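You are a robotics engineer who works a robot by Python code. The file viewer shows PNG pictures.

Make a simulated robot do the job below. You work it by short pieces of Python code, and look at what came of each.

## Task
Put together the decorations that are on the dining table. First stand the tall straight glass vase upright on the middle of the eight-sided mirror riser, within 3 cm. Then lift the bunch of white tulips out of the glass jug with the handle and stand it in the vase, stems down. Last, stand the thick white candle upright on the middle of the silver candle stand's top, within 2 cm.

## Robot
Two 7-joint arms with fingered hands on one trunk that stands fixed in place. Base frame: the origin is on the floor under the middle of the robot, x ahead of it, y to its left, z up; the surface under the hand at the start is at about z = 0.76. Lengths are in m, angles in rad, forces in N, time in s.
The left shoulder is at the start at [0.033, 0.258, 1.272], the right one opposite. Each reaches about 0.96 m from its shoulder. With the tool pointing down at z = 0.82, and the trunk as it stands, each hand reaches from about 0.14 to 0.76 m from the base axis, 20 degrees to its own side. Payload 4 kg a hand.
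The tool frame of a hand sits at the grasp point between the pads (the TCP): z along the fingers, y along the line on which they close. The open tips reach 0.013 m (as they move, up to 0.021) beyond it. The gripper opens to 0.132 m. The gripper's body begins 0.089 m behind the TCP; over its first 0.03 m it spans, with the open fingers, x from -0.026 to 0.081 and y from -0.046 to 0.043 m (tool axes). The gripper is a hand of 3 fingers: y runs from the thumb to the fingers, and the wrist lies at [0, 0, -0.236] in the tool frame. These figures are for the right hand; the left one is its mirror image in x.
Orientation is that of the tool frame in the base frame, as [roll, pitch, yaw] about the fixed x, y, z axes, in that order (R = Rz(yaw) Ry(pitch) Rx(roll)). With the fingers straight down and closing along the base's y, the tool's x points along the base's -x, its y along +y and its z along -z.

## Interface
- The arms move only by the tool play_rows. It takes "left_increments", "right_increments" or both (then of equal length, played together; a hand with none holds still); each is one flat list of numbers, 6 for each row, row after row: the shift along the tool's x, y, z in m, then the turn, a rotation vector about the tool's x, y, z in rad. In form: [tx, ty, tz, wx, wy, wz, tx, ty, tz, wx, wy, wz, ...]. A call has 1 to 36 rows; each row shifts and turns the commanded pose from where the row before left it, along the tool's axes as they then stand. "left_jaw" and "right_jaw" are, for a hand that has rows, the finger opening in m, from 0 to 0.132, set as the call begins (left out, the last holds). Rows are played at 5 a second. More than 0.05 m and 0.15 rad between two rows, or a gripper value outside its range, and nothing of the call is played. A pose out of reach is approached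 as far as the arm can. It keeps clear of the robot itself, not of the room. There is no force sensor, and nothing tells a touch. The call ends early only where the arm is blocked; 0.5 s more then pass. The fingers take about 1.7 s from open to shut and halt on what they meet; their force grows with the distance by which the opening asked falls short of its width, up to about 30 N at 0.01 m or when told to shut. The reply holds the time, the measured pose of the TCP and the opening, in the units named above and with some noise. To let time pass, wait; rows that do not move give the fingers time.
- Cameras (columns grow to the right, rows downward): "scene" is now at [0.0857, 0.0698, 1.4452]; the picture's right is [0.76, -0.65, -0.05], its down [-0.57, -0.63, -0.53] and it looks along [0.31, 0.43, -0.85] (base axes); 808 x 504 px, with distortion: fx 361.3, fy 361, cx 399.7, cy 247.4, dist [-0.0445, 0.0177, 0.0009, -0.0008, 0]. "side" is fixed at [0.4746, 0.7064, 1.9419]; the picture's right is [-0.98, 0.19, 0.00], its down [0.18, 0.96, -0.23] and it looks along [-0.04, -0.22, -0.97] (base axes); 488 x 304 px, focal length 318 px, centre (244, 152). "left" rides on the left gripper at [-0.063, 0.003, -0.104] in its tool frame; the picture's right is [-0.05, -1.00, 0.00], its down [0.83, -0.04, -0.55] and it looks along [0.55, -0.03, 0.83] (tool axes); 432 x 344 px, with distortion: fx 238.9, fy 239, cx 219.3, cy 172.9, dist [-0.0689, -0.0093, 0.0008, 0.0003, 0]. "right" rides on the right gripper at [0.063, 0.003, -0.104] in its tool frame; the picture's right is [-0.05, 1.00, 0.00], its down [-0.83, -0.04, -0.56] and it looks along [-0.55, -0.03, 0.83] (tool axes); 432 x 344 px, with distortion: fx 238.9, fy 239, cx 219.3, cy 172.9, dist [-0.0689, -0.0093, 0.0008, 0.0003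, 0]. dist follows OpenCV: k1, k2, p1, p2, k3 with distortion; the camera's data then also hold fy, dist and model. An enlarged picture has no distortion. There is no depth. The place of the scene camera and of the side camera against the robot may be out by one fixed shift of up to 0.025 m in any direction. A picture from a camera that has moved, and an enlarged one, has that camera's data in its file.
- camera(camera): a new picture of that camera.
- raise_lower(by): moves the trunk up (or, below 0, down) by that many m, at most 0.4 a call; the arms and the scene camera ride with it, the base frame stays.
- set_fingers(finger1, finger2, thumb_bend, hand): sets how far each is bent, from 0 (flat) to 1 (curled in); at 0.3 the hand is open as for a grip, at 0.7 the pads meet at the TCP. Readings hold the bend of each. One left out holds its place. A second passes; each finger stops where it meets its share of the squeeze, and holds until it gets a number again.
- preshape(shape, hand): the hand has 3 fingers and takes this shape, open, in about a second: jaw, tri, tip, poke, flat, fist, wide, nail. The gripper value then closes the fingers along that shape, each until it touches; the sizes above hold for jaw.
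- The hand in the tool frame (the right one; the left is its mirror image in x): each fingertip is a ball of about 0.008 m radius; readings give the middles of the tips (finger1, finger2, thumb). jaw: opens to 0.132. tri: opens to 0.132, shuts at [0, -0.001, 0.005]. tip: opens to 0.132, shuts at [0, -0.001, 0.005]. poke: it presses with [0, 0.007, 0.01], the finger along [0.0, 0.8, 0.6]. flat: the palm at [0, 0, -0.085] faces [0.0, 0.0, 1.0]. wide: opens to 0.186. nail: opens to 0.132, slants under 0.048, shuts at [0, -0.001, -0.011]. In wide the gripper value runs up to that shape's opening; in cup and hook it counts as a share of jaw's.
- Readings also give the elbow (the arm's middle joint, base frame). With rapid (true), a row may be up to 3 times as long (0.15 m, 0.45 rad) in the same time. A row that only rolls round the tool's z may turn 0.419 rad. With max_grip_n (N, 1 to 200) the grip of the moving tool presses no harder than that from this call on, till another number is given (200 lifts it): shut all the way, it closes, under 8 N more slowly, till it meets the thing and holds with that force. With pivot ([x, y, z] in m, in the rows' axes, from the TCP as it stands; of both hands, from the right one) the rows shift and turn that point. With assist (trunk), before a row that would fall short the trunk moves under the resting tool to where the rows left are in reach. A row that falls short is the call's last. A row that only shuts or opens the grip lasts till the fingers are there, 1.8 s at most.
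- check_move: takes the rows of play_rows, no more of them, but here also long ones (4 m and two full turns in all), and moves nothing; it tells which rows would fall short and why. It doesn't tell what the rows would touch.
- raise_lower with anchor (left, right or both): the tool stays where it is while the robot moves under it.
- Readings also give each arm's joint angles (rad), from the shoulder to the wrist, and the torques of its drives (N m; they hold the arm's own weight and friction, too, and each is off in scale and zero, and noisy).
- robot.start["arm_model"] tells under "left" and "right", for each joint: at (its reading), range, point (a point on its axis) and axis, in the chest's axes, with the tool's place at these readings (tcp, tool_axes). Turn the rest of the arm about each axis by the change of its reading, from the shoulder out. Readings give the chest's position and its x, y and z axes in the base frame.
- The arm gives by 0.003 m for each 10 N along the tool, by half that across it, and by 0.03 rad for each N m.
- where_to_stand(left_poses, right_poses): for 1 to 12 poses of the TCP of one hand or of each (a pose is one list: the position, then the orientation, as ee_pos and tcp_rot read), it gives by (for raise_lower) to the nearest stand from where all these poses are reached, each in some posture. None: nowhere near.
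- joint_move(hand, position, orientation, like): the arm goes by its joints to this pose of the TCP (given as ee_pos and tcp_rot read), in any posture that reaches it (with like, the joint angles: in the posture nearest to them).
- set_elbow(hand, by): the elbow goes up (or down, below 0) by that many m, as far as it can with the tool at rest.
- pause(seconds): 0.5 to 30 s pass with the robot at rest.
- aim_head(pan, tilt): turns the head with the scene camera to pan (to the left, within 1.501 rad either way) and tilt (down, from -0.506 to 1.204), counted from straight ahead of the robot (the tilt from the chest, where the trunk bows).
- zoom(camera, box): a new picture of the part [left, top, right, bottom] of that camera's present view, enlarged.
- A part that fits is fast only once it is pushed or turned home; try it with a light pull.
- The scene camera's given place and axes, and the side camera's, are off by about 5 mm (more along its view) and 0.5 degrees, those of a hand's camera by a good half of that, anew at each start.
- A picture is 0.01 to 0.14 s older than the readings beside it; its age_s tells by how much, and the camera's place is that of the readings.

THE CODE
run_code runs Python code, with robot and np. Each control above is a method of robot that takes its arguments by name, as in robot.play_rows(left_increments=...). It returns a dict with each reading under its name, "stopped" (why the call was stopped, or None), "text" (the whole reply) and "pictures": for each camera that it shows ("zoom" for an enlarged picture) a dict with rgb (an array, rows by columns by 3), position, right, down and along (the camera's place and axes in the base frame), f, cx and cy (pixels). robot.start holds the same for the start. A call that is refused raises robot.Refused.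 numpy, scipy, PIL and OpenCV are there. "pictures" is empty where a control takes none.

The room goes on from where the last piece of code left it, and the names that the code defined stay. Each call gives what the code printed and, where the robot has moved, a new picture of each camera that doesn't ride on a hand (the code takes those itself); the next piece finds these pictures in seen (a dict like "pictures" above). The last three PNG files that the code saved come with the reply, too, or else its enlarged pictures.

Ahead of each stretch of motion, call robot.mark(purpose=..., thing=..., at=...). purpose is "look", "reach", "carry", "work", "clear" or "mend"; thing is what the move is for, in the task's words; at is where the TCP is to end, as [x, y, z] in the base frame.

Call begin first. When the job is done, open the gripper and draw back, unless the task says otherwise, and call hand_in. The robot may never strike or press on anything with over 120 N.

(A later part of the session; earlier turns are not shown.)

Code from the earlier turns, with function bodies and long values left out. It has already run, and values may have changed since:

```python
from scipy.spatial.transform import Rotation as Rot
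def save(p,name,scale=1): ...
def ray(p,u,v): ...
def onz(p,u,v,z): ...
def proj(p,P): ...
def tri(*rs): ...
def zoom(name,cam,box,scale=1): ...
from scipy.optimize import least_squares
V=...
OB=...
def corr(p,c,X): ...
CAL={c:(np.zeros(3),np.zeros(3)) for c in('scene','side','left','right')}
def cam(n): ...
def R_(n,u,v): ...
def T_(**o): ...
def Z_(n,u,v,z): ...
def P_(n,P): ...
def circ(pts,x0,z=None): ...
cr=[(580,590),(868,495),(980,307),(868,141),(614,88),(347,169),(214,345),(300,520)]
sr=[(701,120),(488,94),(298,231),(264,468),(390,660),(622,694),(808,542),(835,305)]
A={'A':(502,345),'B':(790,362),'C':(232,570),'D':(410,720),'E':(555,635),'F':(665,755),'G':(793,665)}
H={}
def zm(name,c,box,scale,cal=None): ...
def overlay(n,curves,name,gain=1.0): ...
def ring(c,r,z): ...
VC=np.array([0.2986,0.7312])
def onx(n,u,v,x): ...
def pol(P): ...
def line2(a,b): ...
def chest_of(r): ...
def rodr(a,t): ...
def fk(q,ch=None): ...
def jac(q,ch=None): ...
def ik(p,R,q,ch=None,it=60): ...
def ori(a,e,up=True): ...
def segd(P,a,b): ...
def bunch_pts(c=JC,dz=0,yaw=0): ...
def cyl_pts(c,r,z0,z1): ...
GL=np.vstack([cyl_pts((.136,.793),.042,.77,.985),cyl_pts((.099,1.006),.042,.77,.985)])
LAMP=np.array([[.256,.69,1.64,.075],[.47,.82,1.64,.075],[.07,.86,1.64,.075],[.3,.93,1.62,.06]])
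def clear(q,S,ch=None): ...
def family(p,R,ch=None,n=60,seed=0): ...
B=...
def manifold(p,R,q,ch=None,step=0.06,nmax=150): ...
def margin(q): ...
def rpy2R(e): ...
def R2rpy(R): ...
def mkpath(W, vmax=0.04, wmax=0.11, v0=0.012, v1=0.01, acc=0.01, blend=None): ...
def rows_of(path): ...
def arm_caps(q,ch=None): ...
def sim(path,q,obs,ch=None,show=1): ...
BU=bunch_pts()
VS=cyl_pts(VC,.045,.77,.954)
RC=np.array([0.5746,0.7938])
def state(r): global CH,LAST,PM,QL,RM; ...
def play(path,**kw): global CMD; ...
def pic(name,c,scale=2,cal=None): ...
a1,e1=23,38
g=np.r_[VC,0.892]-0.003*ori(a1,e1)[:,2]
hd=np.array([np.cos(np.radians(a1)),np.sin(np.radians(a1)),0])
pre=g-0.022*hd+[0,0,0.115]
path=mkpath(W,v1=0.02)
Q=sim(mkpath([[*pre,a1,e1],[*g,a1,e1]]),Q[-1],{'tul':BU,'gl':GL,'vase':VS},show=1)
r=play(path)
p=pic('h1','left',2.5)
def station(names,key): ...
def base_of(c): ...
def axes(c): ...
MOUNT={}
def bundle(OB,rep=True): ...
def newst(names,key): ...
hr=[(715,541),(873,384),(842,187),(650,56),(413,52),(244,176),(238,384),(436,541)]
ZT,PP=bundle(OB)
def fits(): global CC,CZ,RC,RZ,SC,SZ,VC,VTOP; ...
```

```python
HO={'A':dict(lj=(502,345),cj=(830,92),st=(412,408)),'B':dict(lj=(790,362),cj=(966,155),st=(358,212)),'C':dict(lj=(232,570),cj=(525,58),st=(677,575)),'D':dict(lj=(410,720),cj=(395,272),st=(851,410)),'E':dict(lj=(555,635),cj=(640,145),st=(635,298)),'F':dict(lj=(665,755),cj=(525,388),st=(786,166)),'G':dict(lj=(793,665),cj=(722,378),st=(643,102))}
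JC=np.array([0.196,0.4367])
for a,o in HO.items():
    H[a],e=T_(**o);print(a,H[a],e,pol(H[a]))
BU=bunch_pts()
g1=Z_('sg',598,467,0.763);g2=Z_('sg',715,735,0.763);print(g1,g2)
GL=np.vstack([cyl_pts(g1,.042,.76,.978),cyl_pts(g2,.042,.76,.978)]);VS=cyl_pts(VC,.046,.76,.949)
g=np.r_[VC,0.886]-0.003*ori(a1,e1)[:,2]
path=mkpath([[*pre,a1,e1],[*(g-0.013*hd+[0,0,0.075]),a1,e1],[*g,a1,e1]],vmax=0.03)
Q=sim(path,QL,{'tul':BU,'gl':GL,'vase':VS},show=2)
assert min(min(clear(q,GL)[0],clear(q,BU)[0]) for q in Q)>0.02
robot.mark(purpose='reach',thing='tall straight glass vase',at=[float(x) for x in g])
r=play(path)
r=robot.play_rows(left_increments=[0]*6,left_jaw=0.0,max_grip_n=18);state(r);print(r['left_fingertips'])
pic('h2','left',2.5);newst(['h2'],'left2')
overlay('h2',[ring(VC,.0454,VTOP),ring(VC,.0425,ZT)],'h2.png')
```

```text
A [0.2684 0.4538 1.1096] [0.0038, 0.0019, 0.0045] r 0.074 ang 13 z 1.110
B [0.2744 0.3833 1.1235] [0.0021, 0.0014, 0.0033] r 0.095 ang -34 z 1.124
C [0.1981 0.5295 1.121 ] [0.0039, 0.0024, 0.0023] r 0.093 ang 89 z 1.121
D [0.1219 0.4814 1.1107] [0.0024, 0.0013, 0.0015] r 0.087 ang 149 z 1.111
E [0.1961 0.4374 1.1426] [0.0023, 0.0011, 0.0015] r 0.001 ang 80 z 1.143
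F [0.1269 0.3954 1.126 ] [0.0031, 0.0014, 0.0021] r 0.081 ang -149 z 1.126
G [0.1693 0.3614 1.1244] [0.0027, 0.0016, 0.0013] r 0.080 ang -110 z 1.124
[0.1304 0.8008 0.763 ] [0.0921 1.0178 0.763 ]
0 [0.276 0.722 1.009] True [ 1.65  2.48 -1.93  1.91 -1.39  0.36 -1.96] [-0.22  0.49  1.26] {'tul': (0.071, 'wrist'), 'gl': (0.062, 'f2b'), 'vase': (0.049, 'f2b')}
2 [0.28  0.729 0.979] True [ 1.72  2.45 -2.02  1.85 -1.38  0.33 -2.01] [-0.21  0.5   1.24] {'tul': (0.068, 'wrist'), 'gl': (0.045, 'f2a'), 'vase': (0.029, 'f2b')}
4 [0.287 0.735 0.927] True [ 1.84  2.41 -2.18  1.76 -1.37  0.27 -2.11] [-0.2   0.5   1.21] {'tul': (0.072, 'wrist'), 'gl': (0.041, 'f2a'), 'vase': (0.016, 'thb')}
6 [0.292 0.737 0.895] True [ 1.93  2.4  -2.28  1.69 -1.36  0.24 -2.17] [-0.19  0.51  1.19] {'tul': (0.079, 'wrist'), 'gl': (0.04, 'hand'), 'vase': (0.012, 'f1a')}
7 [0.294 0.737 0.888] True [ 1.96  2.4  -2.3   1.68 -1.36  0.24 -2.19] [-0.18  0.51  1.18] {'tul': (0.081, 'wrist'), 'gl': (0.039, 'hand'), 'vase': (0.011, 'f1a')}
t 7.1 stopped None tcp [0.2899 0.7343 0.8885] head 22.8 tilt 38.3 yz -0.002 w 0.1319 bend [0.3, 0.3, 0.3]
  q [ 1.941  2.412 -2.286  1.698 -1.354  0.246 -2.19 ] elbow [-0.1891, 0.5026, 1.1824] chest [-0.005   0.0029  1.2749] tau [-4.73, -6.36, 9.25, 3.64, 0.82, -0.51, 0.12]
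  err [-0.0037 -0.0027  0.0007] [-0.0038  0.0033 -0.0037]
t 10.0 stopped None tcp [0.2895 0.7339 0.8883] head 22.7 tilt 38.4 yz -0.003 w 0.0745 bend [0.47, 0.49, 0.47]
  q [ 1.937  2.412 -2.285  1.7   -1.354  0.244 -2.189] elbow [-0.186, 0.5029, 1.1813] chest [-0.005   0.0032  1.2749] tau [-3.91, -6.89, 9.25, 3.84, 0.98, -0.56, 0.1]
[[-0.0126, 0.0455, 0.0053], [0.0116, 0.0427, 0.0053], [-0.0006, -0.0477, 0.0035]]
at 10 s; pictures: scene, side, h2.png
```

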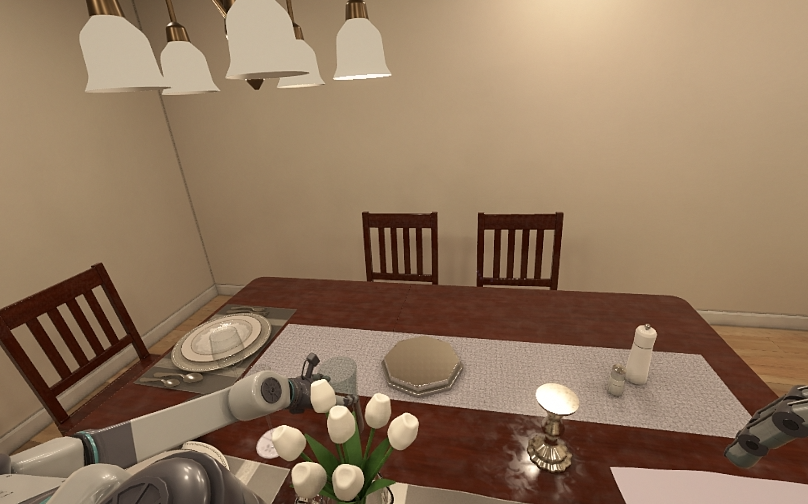

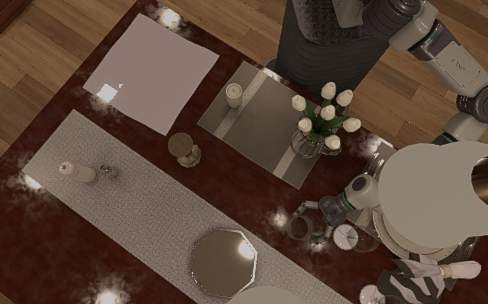

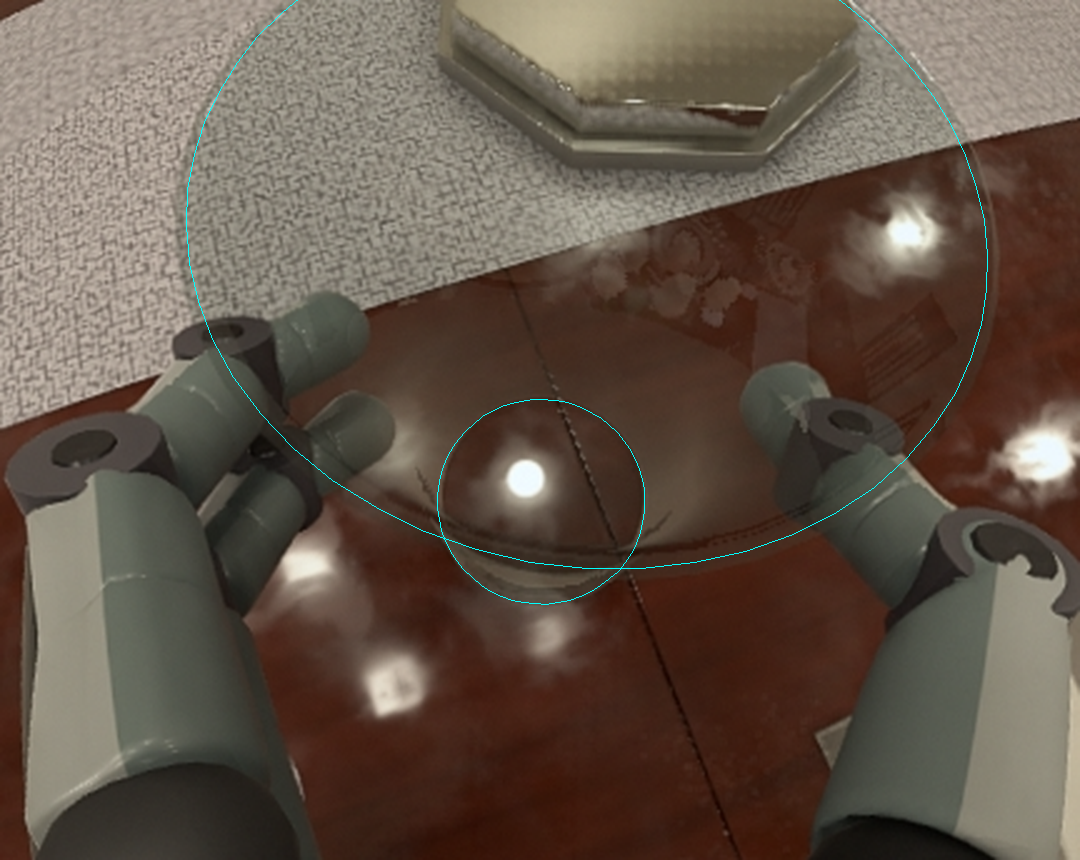

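```python
def ae(R):
    z=R[:,2];y=R[:,1];return np.degrees(np.arctan2(-y[0],y[1])),np.degrees(np.arctan2(-z[2],z[0]*y[1]-z[1]*y[0]))
def hdv(a): return np.array([np.cos(np.radians(a)),np.sin(np.radians(a)),0])
def play(path,**kw):
    path=[(PM.copy(),RM.copy())]+list(path[1:])
    r=robot.play_rows(left_increments=rows_of(path),**kw);state(r)
    print('  err',PM-path[-1][0],Rot.from_matrix(RM@path[-1][1].T).as_rotvec())
    return r
Pg,Rg=PM.copy(),RM.copy();ag,eg=ae(RM)
vb_tool=Rg.T@(np.r_[VC,ZT]-Pg);vu_tool=Rg.T@np.array([0,0,1.])
a2=36
Rp=ori(a2,eg);pl=np.r_[RC,RZ]-Rp@vb_tool;print(pl,Rp@vu_tool)
W2=[[*Pg,ag,eg],[*(Pg+[0.006,0.002,0.042]),ag,eg],[0.41,0.775,0.962,ag+3,eg],[*(pl+[-0.03,-0.003,0.036]),a2-1,eg],[*(pl+[0,0,0.018]),a2,eg]]
path=mkpath(W2,vmax=0.03,acc=0.007)
Q=sim(path,QL,{'tul':BU,'gl':GL,'lamp':LAMP},show=2)
assert min(min(clear(q,GL)[0],clear(q,BU)[0]) for q in Q)>0.02
c=robot.check_move(left_increments=rows_of(path))['text'];print(c)
assert 'every row is in reach' in c
robot.mark(purpose='carry',thing='tall straight glass vase',at=[float(x) for x in pl])
r=play(path);print(r['left_fingertips'])
pic('h3','left',2.5);newst(['h3'],'left3')
def held_ring(r,h):
    b=PM+RM@vb_tool;u=RM@vu_tool;return ring((0,0),r,0)+b+u*h
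cv=[held_ring(.0454,VTOP-ZT),held_ring(.0425,0),np.array([PP['ris%d'%(i%8)] for i in range(9)])]
overlay('h3',cv,'h3.png')
zm('c3','scene',[350,270,490,410],1.8,'scene1');overlay('c3',cv,'c3.png')
zm('s3','side',[175,220,285,304],2.5);overlay('s3',cv,'s3.png')
```

```text
[0.5723 0.7968 0.9219] [ 0.0017 -0.0023  1.    ]
0 [0.29  0.734 0.888] True [ 1.94  2.41 -2.29  1.69 -1.36  0.24 -2.19] [-0.19  0.5   1.18] {'tul': (0.08, 'wrist'), 'gl': (0.04, 'hand'), 'lamp': (0.46, 'upper')}
2 [0.291 0.734 0.912] True [ 1.86  2.39 -2.22  1.73 -1.37  0.25 -2.12] [-0.19  0.51  1.2 ] {'tul': (0.073, 'wrist'), 'gl': (0.044, 'hand'), 'lamp': (0.456, 'upper')}
4 [0.319 0.745 0.946] True [ 1.74  2.29 -2.1   1.73 -1.4   0.25 -1.94] [-0.17  0.53  1.24] {'tul': (0.063, 'wrist'), 'gl': (0.067, 'hand'), 'lamp': (0.411, 'fore1')}
6 [0.371 0.764 0.959] True [ 1.65  2.11 -2.02  1.64 -1.49  0.24 -1.71] [-0.12  0.57  1.26] {'tul': (0.071, 'wrist'), 'gl': (0.093, 'wrist'), 'lamp': (0.362, 'fore1')}
8 [0.426 0.778 0.962] True [ 1.58  1.93 -1.94  1.52 -1.65  0.25 -1.43] [-0.06  0.59  1.27] {'tul': (0.093, 'wrist'), 'gl': (0.121, 'wrist'), 'lamp': (0.333, 'fore1')}
10 [0.482 0.787 0.961] True [ 1.6   1.76 -1.9   1.41 -1.92  0.34 -1.06] [-0.    0.6   1.26] {'tul': (0.099, 'fore'), 'gl': (0.164, 'fore'), 'lamp': (0.314, 'fore1')}
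12 [0.529 0.792 0.959] True [ 1.62  1.61 -1.91  1.3  -2.03  0.4  -0.88] [0.05 0.6  1.26] {'tul': (0.091, 'upper'), 'gl': (0.188, 'fore'), 'lamp': (0.295, 'fore1')}
14 [0.559 0.796 0.95 ] True [ 1.6   1.5  -1.93  1.19 -2.02  0.39 -0.83] [0.08 0.6  1.26] {'tul': (0.082, 'upper'), 'gl': (0.2, 'fore'), 'lamp': (0.283, 'upper')}
16 [0.572 0.797 0.94 ] True [ 1.58  1.44 -1.94  1.12 -2.01  0.37 -0.81] [0.1  0.59 1.26] {'tul': (0.077, 'upper'), 'gl': (0.204, 'fore'), 'lamp': (0.279, 'upper')}
every row is in reach
left fingertips at the last pose, as now bent (base frame): [[0.556, 0.844, 0.949], [0.546, 0.833, 0.93], [0.605, 0.764, 0.94]]
t 14.3 stopped None tcp [0.5746 0.8009 0.9429] head 36.4 tilt 38.3 yz 0.004 w 0.0735 bend [0.48, 0.5, 0.47]
  q [ 1.6    1.463 -1.932  1.147 -2.04   0.389 -0.794] elbow [0.0985, 0.5955, 1.258] chest [-0.0014  0.0027  1.2735] tau [14.34, 0.07, 11.3, -1.09, 0.45, -1.17, 0.08]
  err [0.0023 0.0041 0.003 ] [ 0.0051 -0.      0.0074]
[[-0.0116, 0.0452, 0.0045], [0.0121, 0.0424, 0.0047], [-0.0006, -0.0477, 0.0035]]
c3 (507, 808, 3) 1291.3 330.2 -80.9
s3 (304, 488, 3) 1152.7 294.7 -246.1
at 14 s; pictures: scene, side, h3.png, c3.png, s3.png
```

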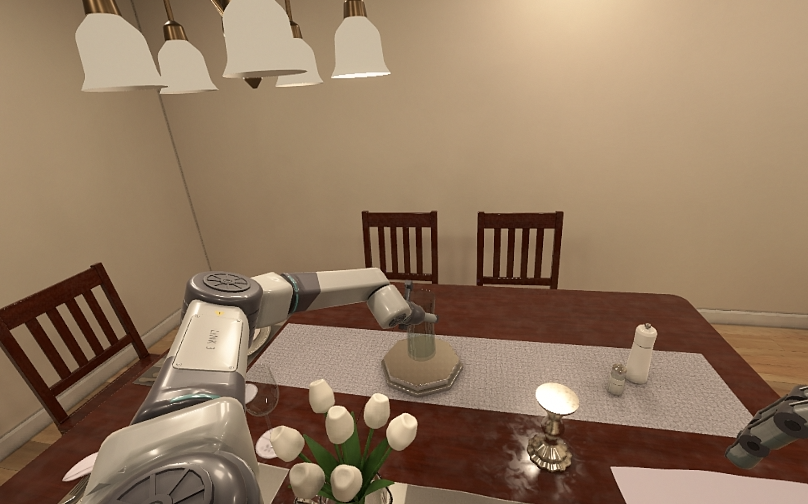

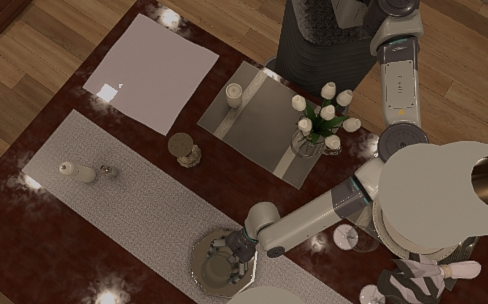

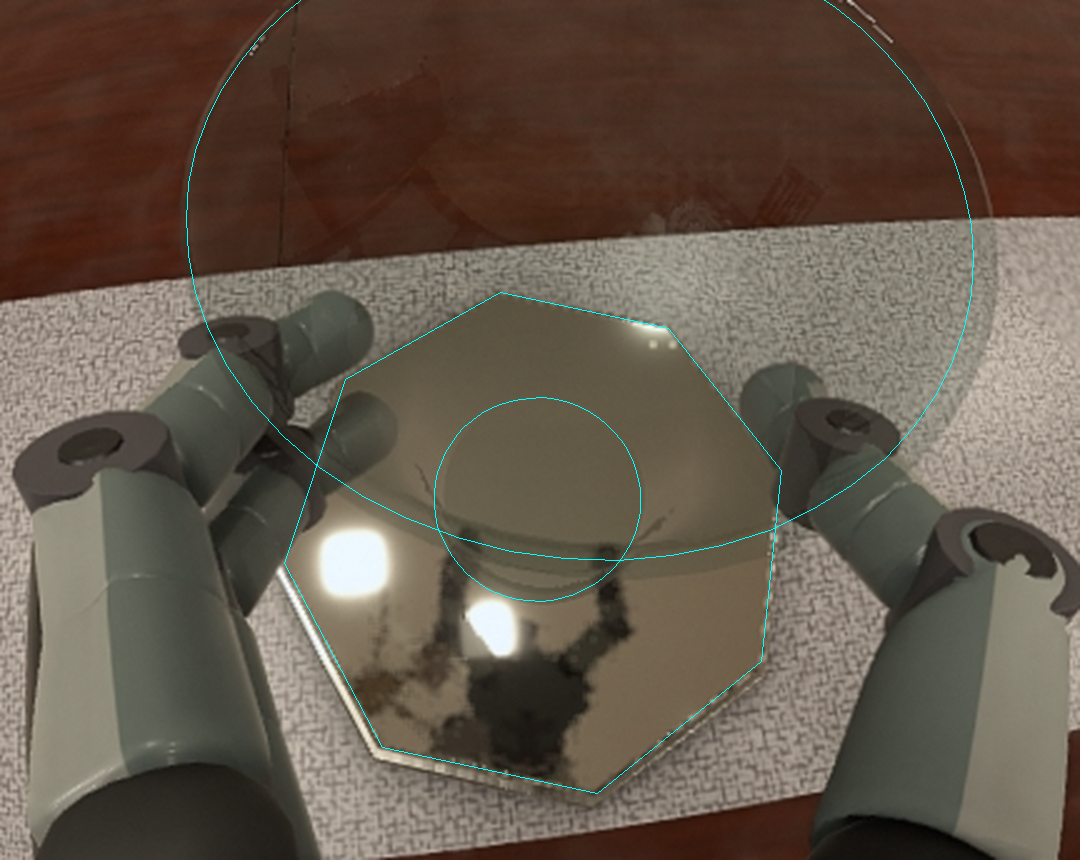

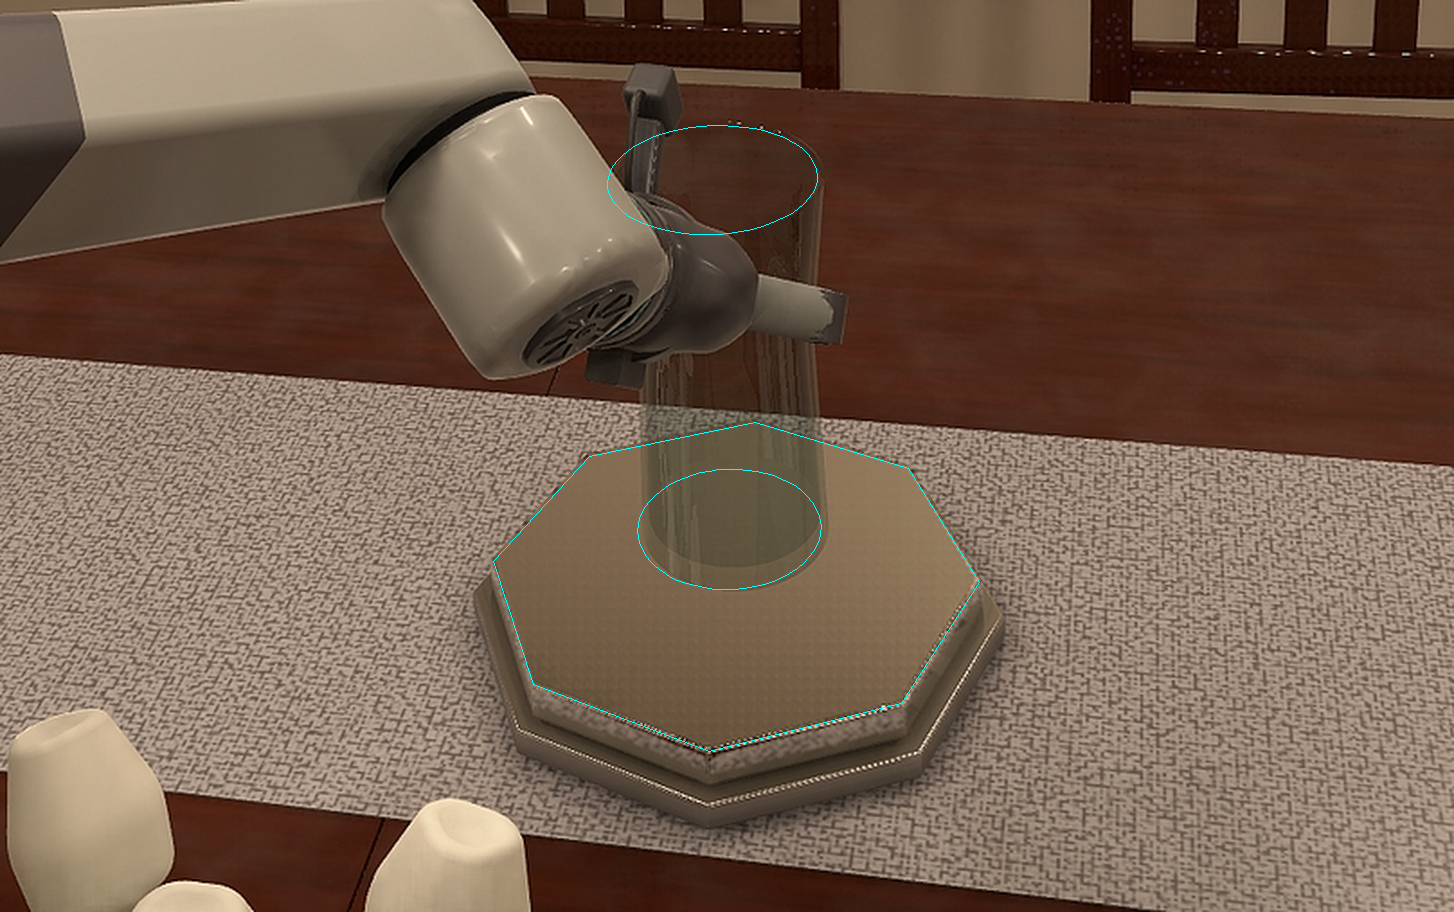

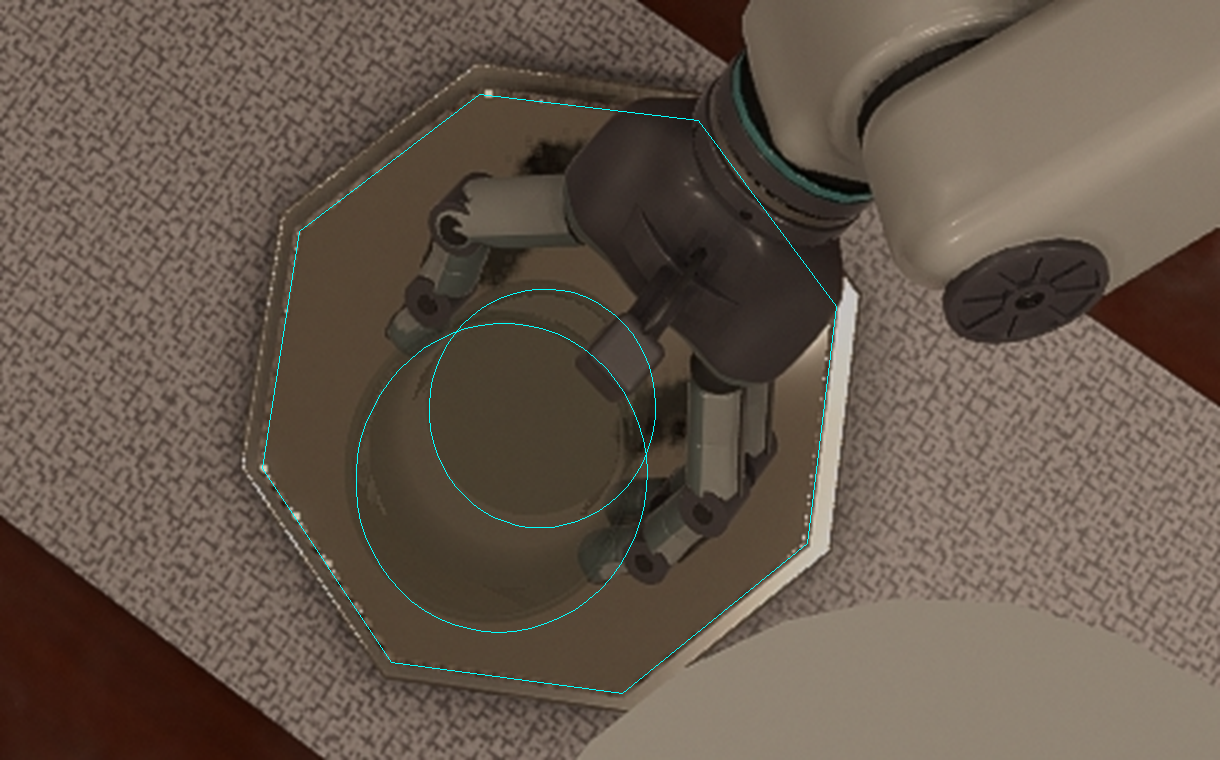

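```python
Rp=ori(36.3,eg+0.0);pl=np.r_[RC,RZ]-Rp@vb_tool+[0,0,-0.001]
path=[(PM,RM)]+[(PM+(pl-PM)*np.array([min(1,f*1.6)]*2+[f]),Rp) for f in (0.3,0.6,0.82,0.95,1.0)]
r=play(path);print(r['left_fingertips'])
pic('h4','left',2.5);newst(['h4'],'left4')
zm('c4','scene',[380,300,470,400],1.8,'scene1');overlay('c4',[ring(RC,.0425,RZ),np.array([PP['ris%d'%(i%8)] for i in range(9)])],'c4o.png')
```

```text
t 15.6 stopped None tcp [0.5726 0.7963 0.9243] head 36.3 tilt 38.0 yz -0.004 w 0.0734 bend [0.48, 0.5, 0.47]
  q [ 1.559  1.443 -1.939  1.138 -2.091  0.351 -0.709] elbow [0.1063, 0.5925, 1.2562] chest [-0.0032  0.0024  1.274 ] tau [9.9, 1.32, 6.89, -0.52, 0.4, 0.0, 0.13]
  err [ 0.0003 -0.0005  0.0034] [ 0.0009 -0.0081  0.0009]
[[-0.0116, 0.0452, 0.0045], [0.0121, 0.0424, 0.0047], [-0.0006, -0.0477, 0.0035]]
c4 (507, 808, 3) 1806.3 275.9 -263.3
at 16 s; pictures: scene, side, h4.png, c4.png, c4o.png
```

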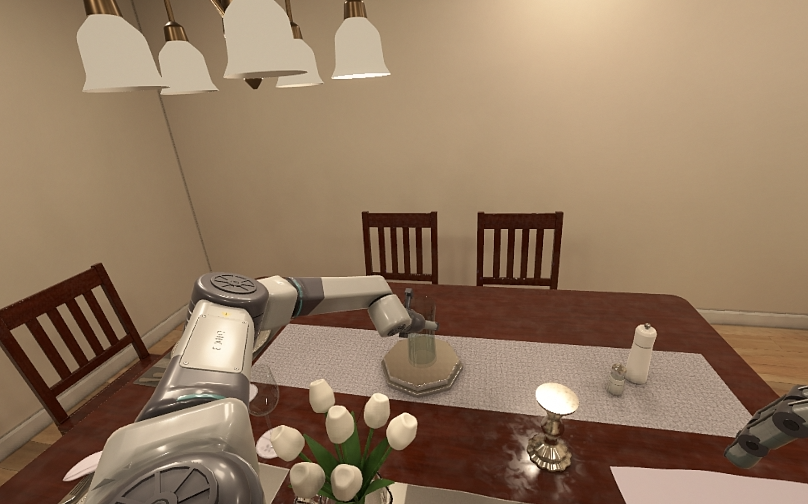

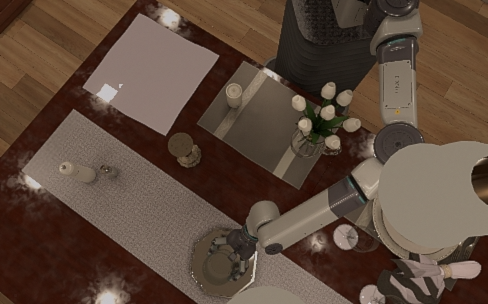

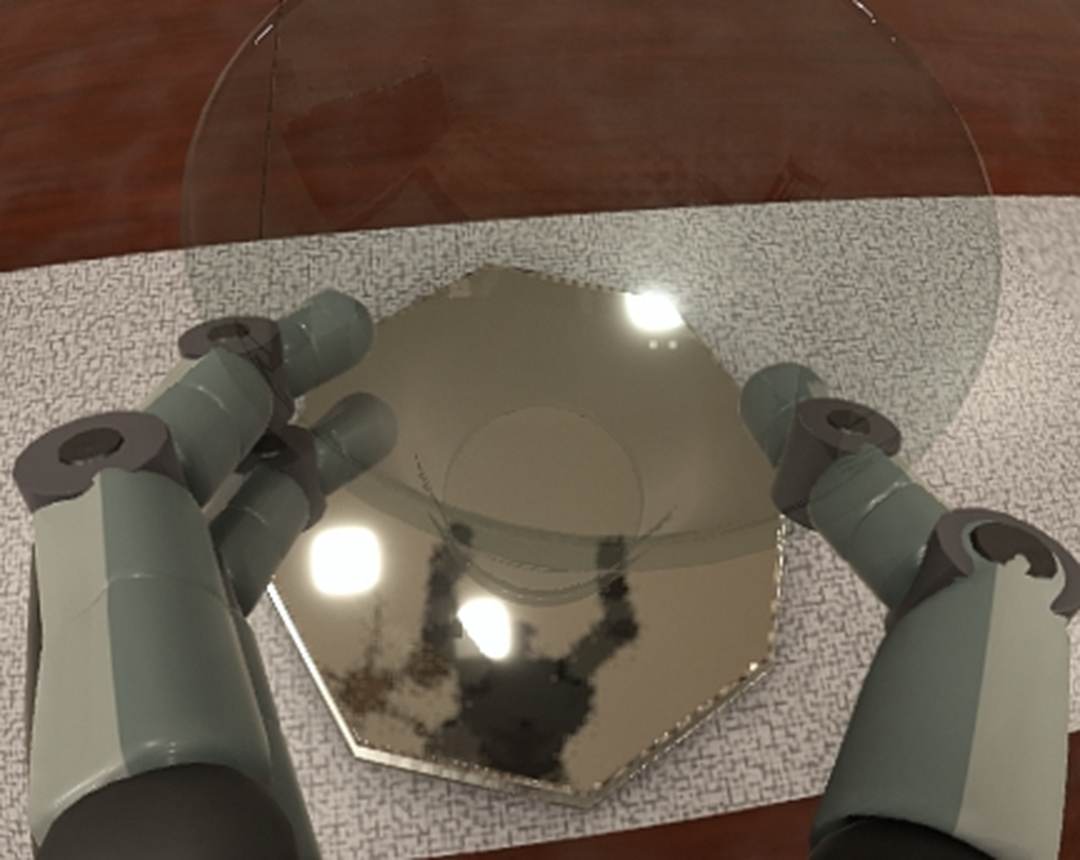

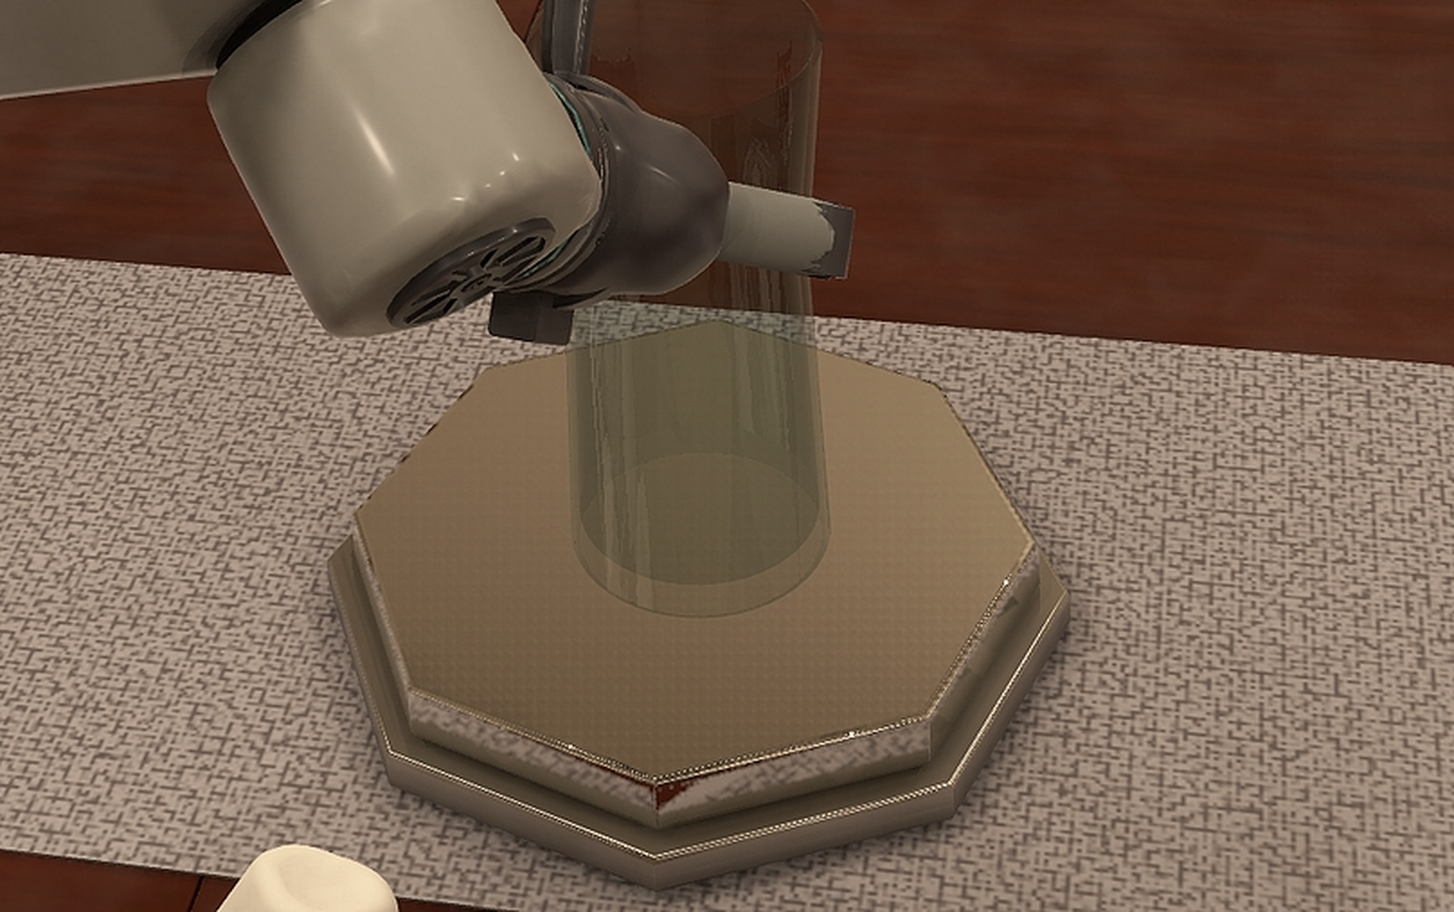

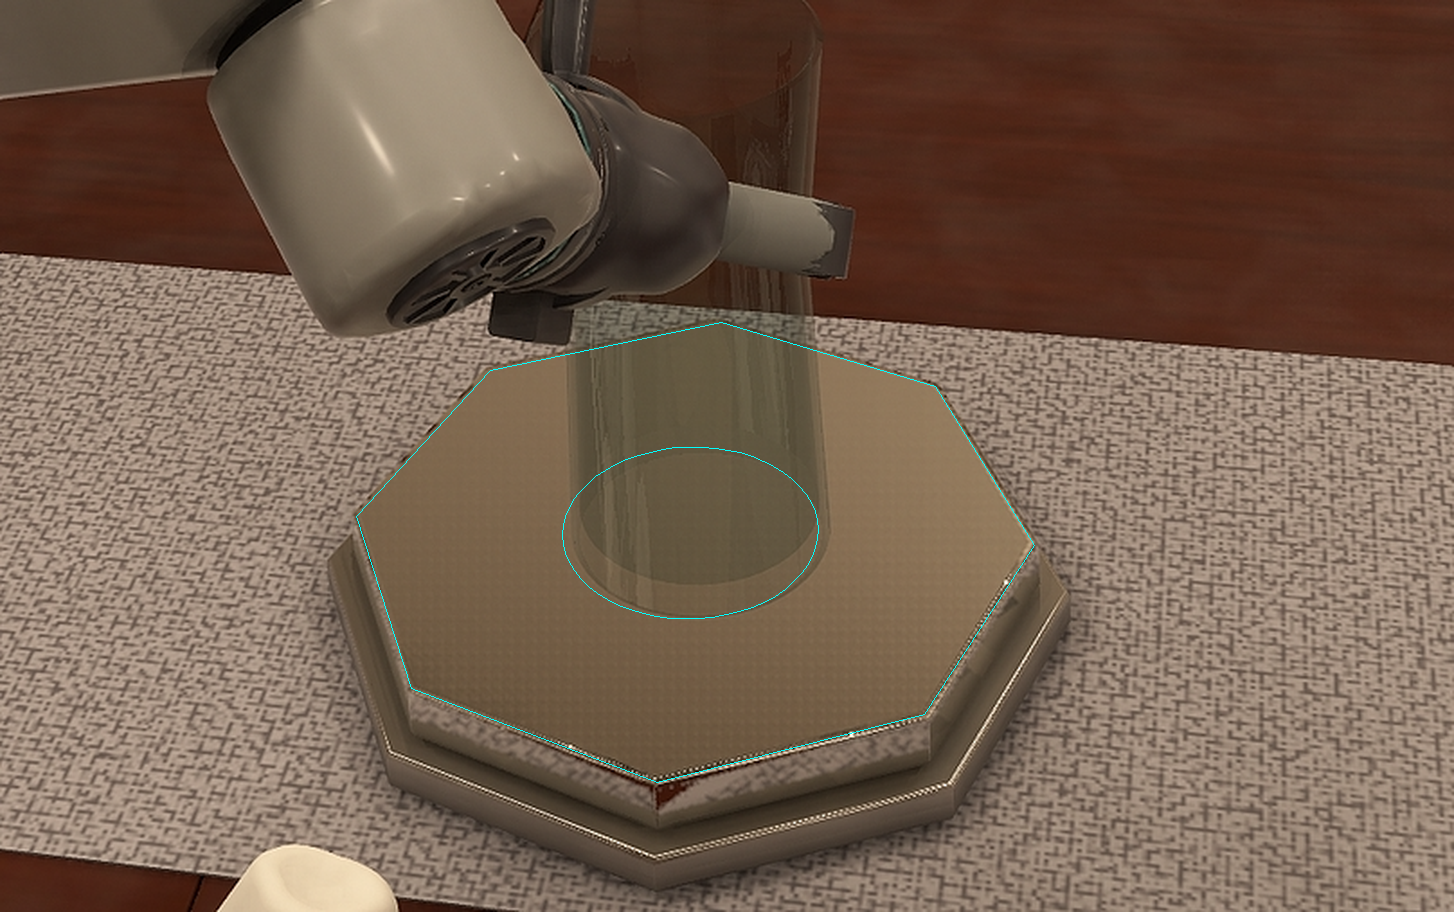

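```python
def arm_caps(q,ch=None):
    p,R,P,A=fk(q,ch)
    c={'upper':(P[1],P[3],0.07),'fore1':(P[3],P[4],0.06),'fore':(P[4],P[5]+A[5]*0.055,0.045),'wrist':(P[5]-A[5]*0.012,P[5]+A[5]*0.06,0.05),'hand':(P[5],p-R[:,2]*0.12,0.04),'cam':(p+R@[-0.063,0,-0.108],p+R@[-0.063,0,-0.115],0.019)}
    for nm,x,sg in(('f1',-.012,1),('f2',.012,1),('th',0,-1)):
        c[nm+'a']=(p+R@[x,sg*.032,-.09],p+R@[x,sg*.062,-.048],.011);c[nm+'b']=(p+R@[x,sg*.062,-.048],p+R@[x,sg*.074,.005],.01)
    return c
qs=np.array([0.17,1.98,-1.57,1.92,-2.27,-1.54,-1.45])
for a in (-20,-40,-60):
    for z in (0.84,0.92,1.0,1.06,1.1,1.14):
        M=[]
        for q1 in(0.17,1.0,-0.3):
            qq=qs.copy();qq[0]=q1
            M=manifold([*JC,z],ori(a,0),qq,step=0.1)
            if M: break
        if not M: print(a,z,'none');continue
        b=max(M,key=margin)
        print(a,z,len(M),'best margin %.2f'%margin(b),b.round(2),fk(b)[2][3].round(2),'ends',fk(M[0])[2][3].round(2),fk(M[-1])[2][3].round(2))
for zz in (1.0,1.23):
    print(robot.where_to_stand(left_poses=[[*JC,zz,*R2rpy(ori(-60,2))]])['text'])
```

```text
-20 0.84 31 best margin 0.46 [-0.63  1.44 -0.89  1.58 -2.   -1.54 -1.69] [0.   0.59 1.21] ends [-0.04  0.59  1.21] [0.07 0.59 1.19]
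-20 0.92 31 best margin 0.45 [ 0.57  1.72 -2.12  1.83 -2.   -1.55 -1.71] [0.01 0.6  1.28] ends [0.09 0.59 1.27] [-0.04  0.59  1.29]
-20 1.0 36 best margin 0.47 [ 0.34  1.96 -1.87  2.04 -2.03 -1.53 -1.66] [-0.    0.58  1.37] ends [0.15 0.57 1.32] [-0.23  0.47  1.31]
-20 1.06 26 best margin 0.34 [ 0.02  2.13 -1.65  2.17 -1.97 -1.66 -1.65] [0.04 0.56 1.43] ends [0.15 0.56 1.39] [-0.2   0.48  1.39]
-20 1.1 20 best margin 0.27 [-0.07  2.27 -1.61  2.24 -1.95 -1.74 -1.61] [0.06 0.54 1.46] ends [0.15 0.54 1.43] [-0.16  0.48  1.45]
-20 1.14 13 best margin 0.16 [-0.15  2.41 -1.59  2.3  -1.92 -1.83 -1.55] [0.08 0.51 1.5 ] ends [0.14 0.51 1.48] [-0.08  0.47  1.51]
-40 0.84 33 best margin 0.50 [-0.64  1.47 -0.74  1.47 -2.35 -1.5  -1.47] [0.02 0.59 1.22] ends [-0.02  0.59  1.21] [0.07 0.59 1.21]
-40 0.92 37 best margin 0.52 [ 0.55  1.75 -1.92  1.71 -2.34 -1.49 -1.47] [0.01 0.6  1.3 ] ends [0.12 0.59 1.28] [-0.13  0.56  1.27]
-40 1.0 33 best margin 0.51 [ 0.4   1.99 -1.73  1.92 -2.35 -1.48 -1.4 ] [-0.01  0.58  1.37] ends [0.2  0.55 1.33] [-0.17  0.53  1.33]
-40 1.06 28 best margin 0.41 [ 0.16  2.16 -1.56  2.03 -2.27 -1.58 -1.4 ] [0.02 0.56 1.43] ends [0.18 0.54 1.39] [-0.19  0.5   1.36]
-40 1.1 25 best margin 0.28 [-0.07  2.28 -1.45  2.08 -2.18 -1.72 -1.44] [0.06 0.54 1.47] ends [0.18 0.52 1.43] [-0.2   0.48  1.39]
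-40 1.14 19 best margin 0.15 [-0.07  2.41 -1.46  2.14 -2.16 -1.78 -1.39] [0.07 0.51 1.5 ] ends [0.16 0.5  1.47] [-0.16  0.47  1.45]
-60 0.84 31 best margin 0.30 [ 0.85  1.45 -2.19  1.34 -2.56 -1.6  -1.35] [0.07 0.59 1.21] ends [-0.    0.59  1.21] [0.08 0.59 1.21]
-60 0.92 32 best margin 0.39 [-0.66  1.78 -0.73  1.58 -2.47 -1.62 -1.4 ] [0.08 0.59 1.29] ends [0.14 0.58 1.29] [-0.03  0.59  1.28]
-60 1.0 28 best margin 0.38 [-0.15  1.97 -1.18  1.78 -2.48 -1.63 -1.35] [0.07 0.58 1.37] ends [0.23 0.53 1.33] [-0.07  0.58  1.34]
-60 1.06 23 best margin 0.36 [ 0.02  2.13 -1.3   1.89 -2.48 -1.65 -1.27] [0.05 0.56 1.43] ends [0.21 0.53 1.39] [-0.09  0.55  1.39]
-60 1.1 22 best margin 0.33 [ 0.19  2.24 -1.37  1.96 -2.51 -1.65 -1.17] [0.02 0.54 1.46] ends [0.2  0.51 1.43] [-0.13  0.53  1.4 ]
-60 1.14 19 best margin 0.21 [ 0.41  2.35 -1.43  2.02 -2.57 -1.63 -1.01] [-0.03  0.52  1.48] ends [0.16 0.5  1.48] [-0.14  0.51  1.42]
by: 0.0
by: 0.0
at 16 s; pictures: scene, side
```

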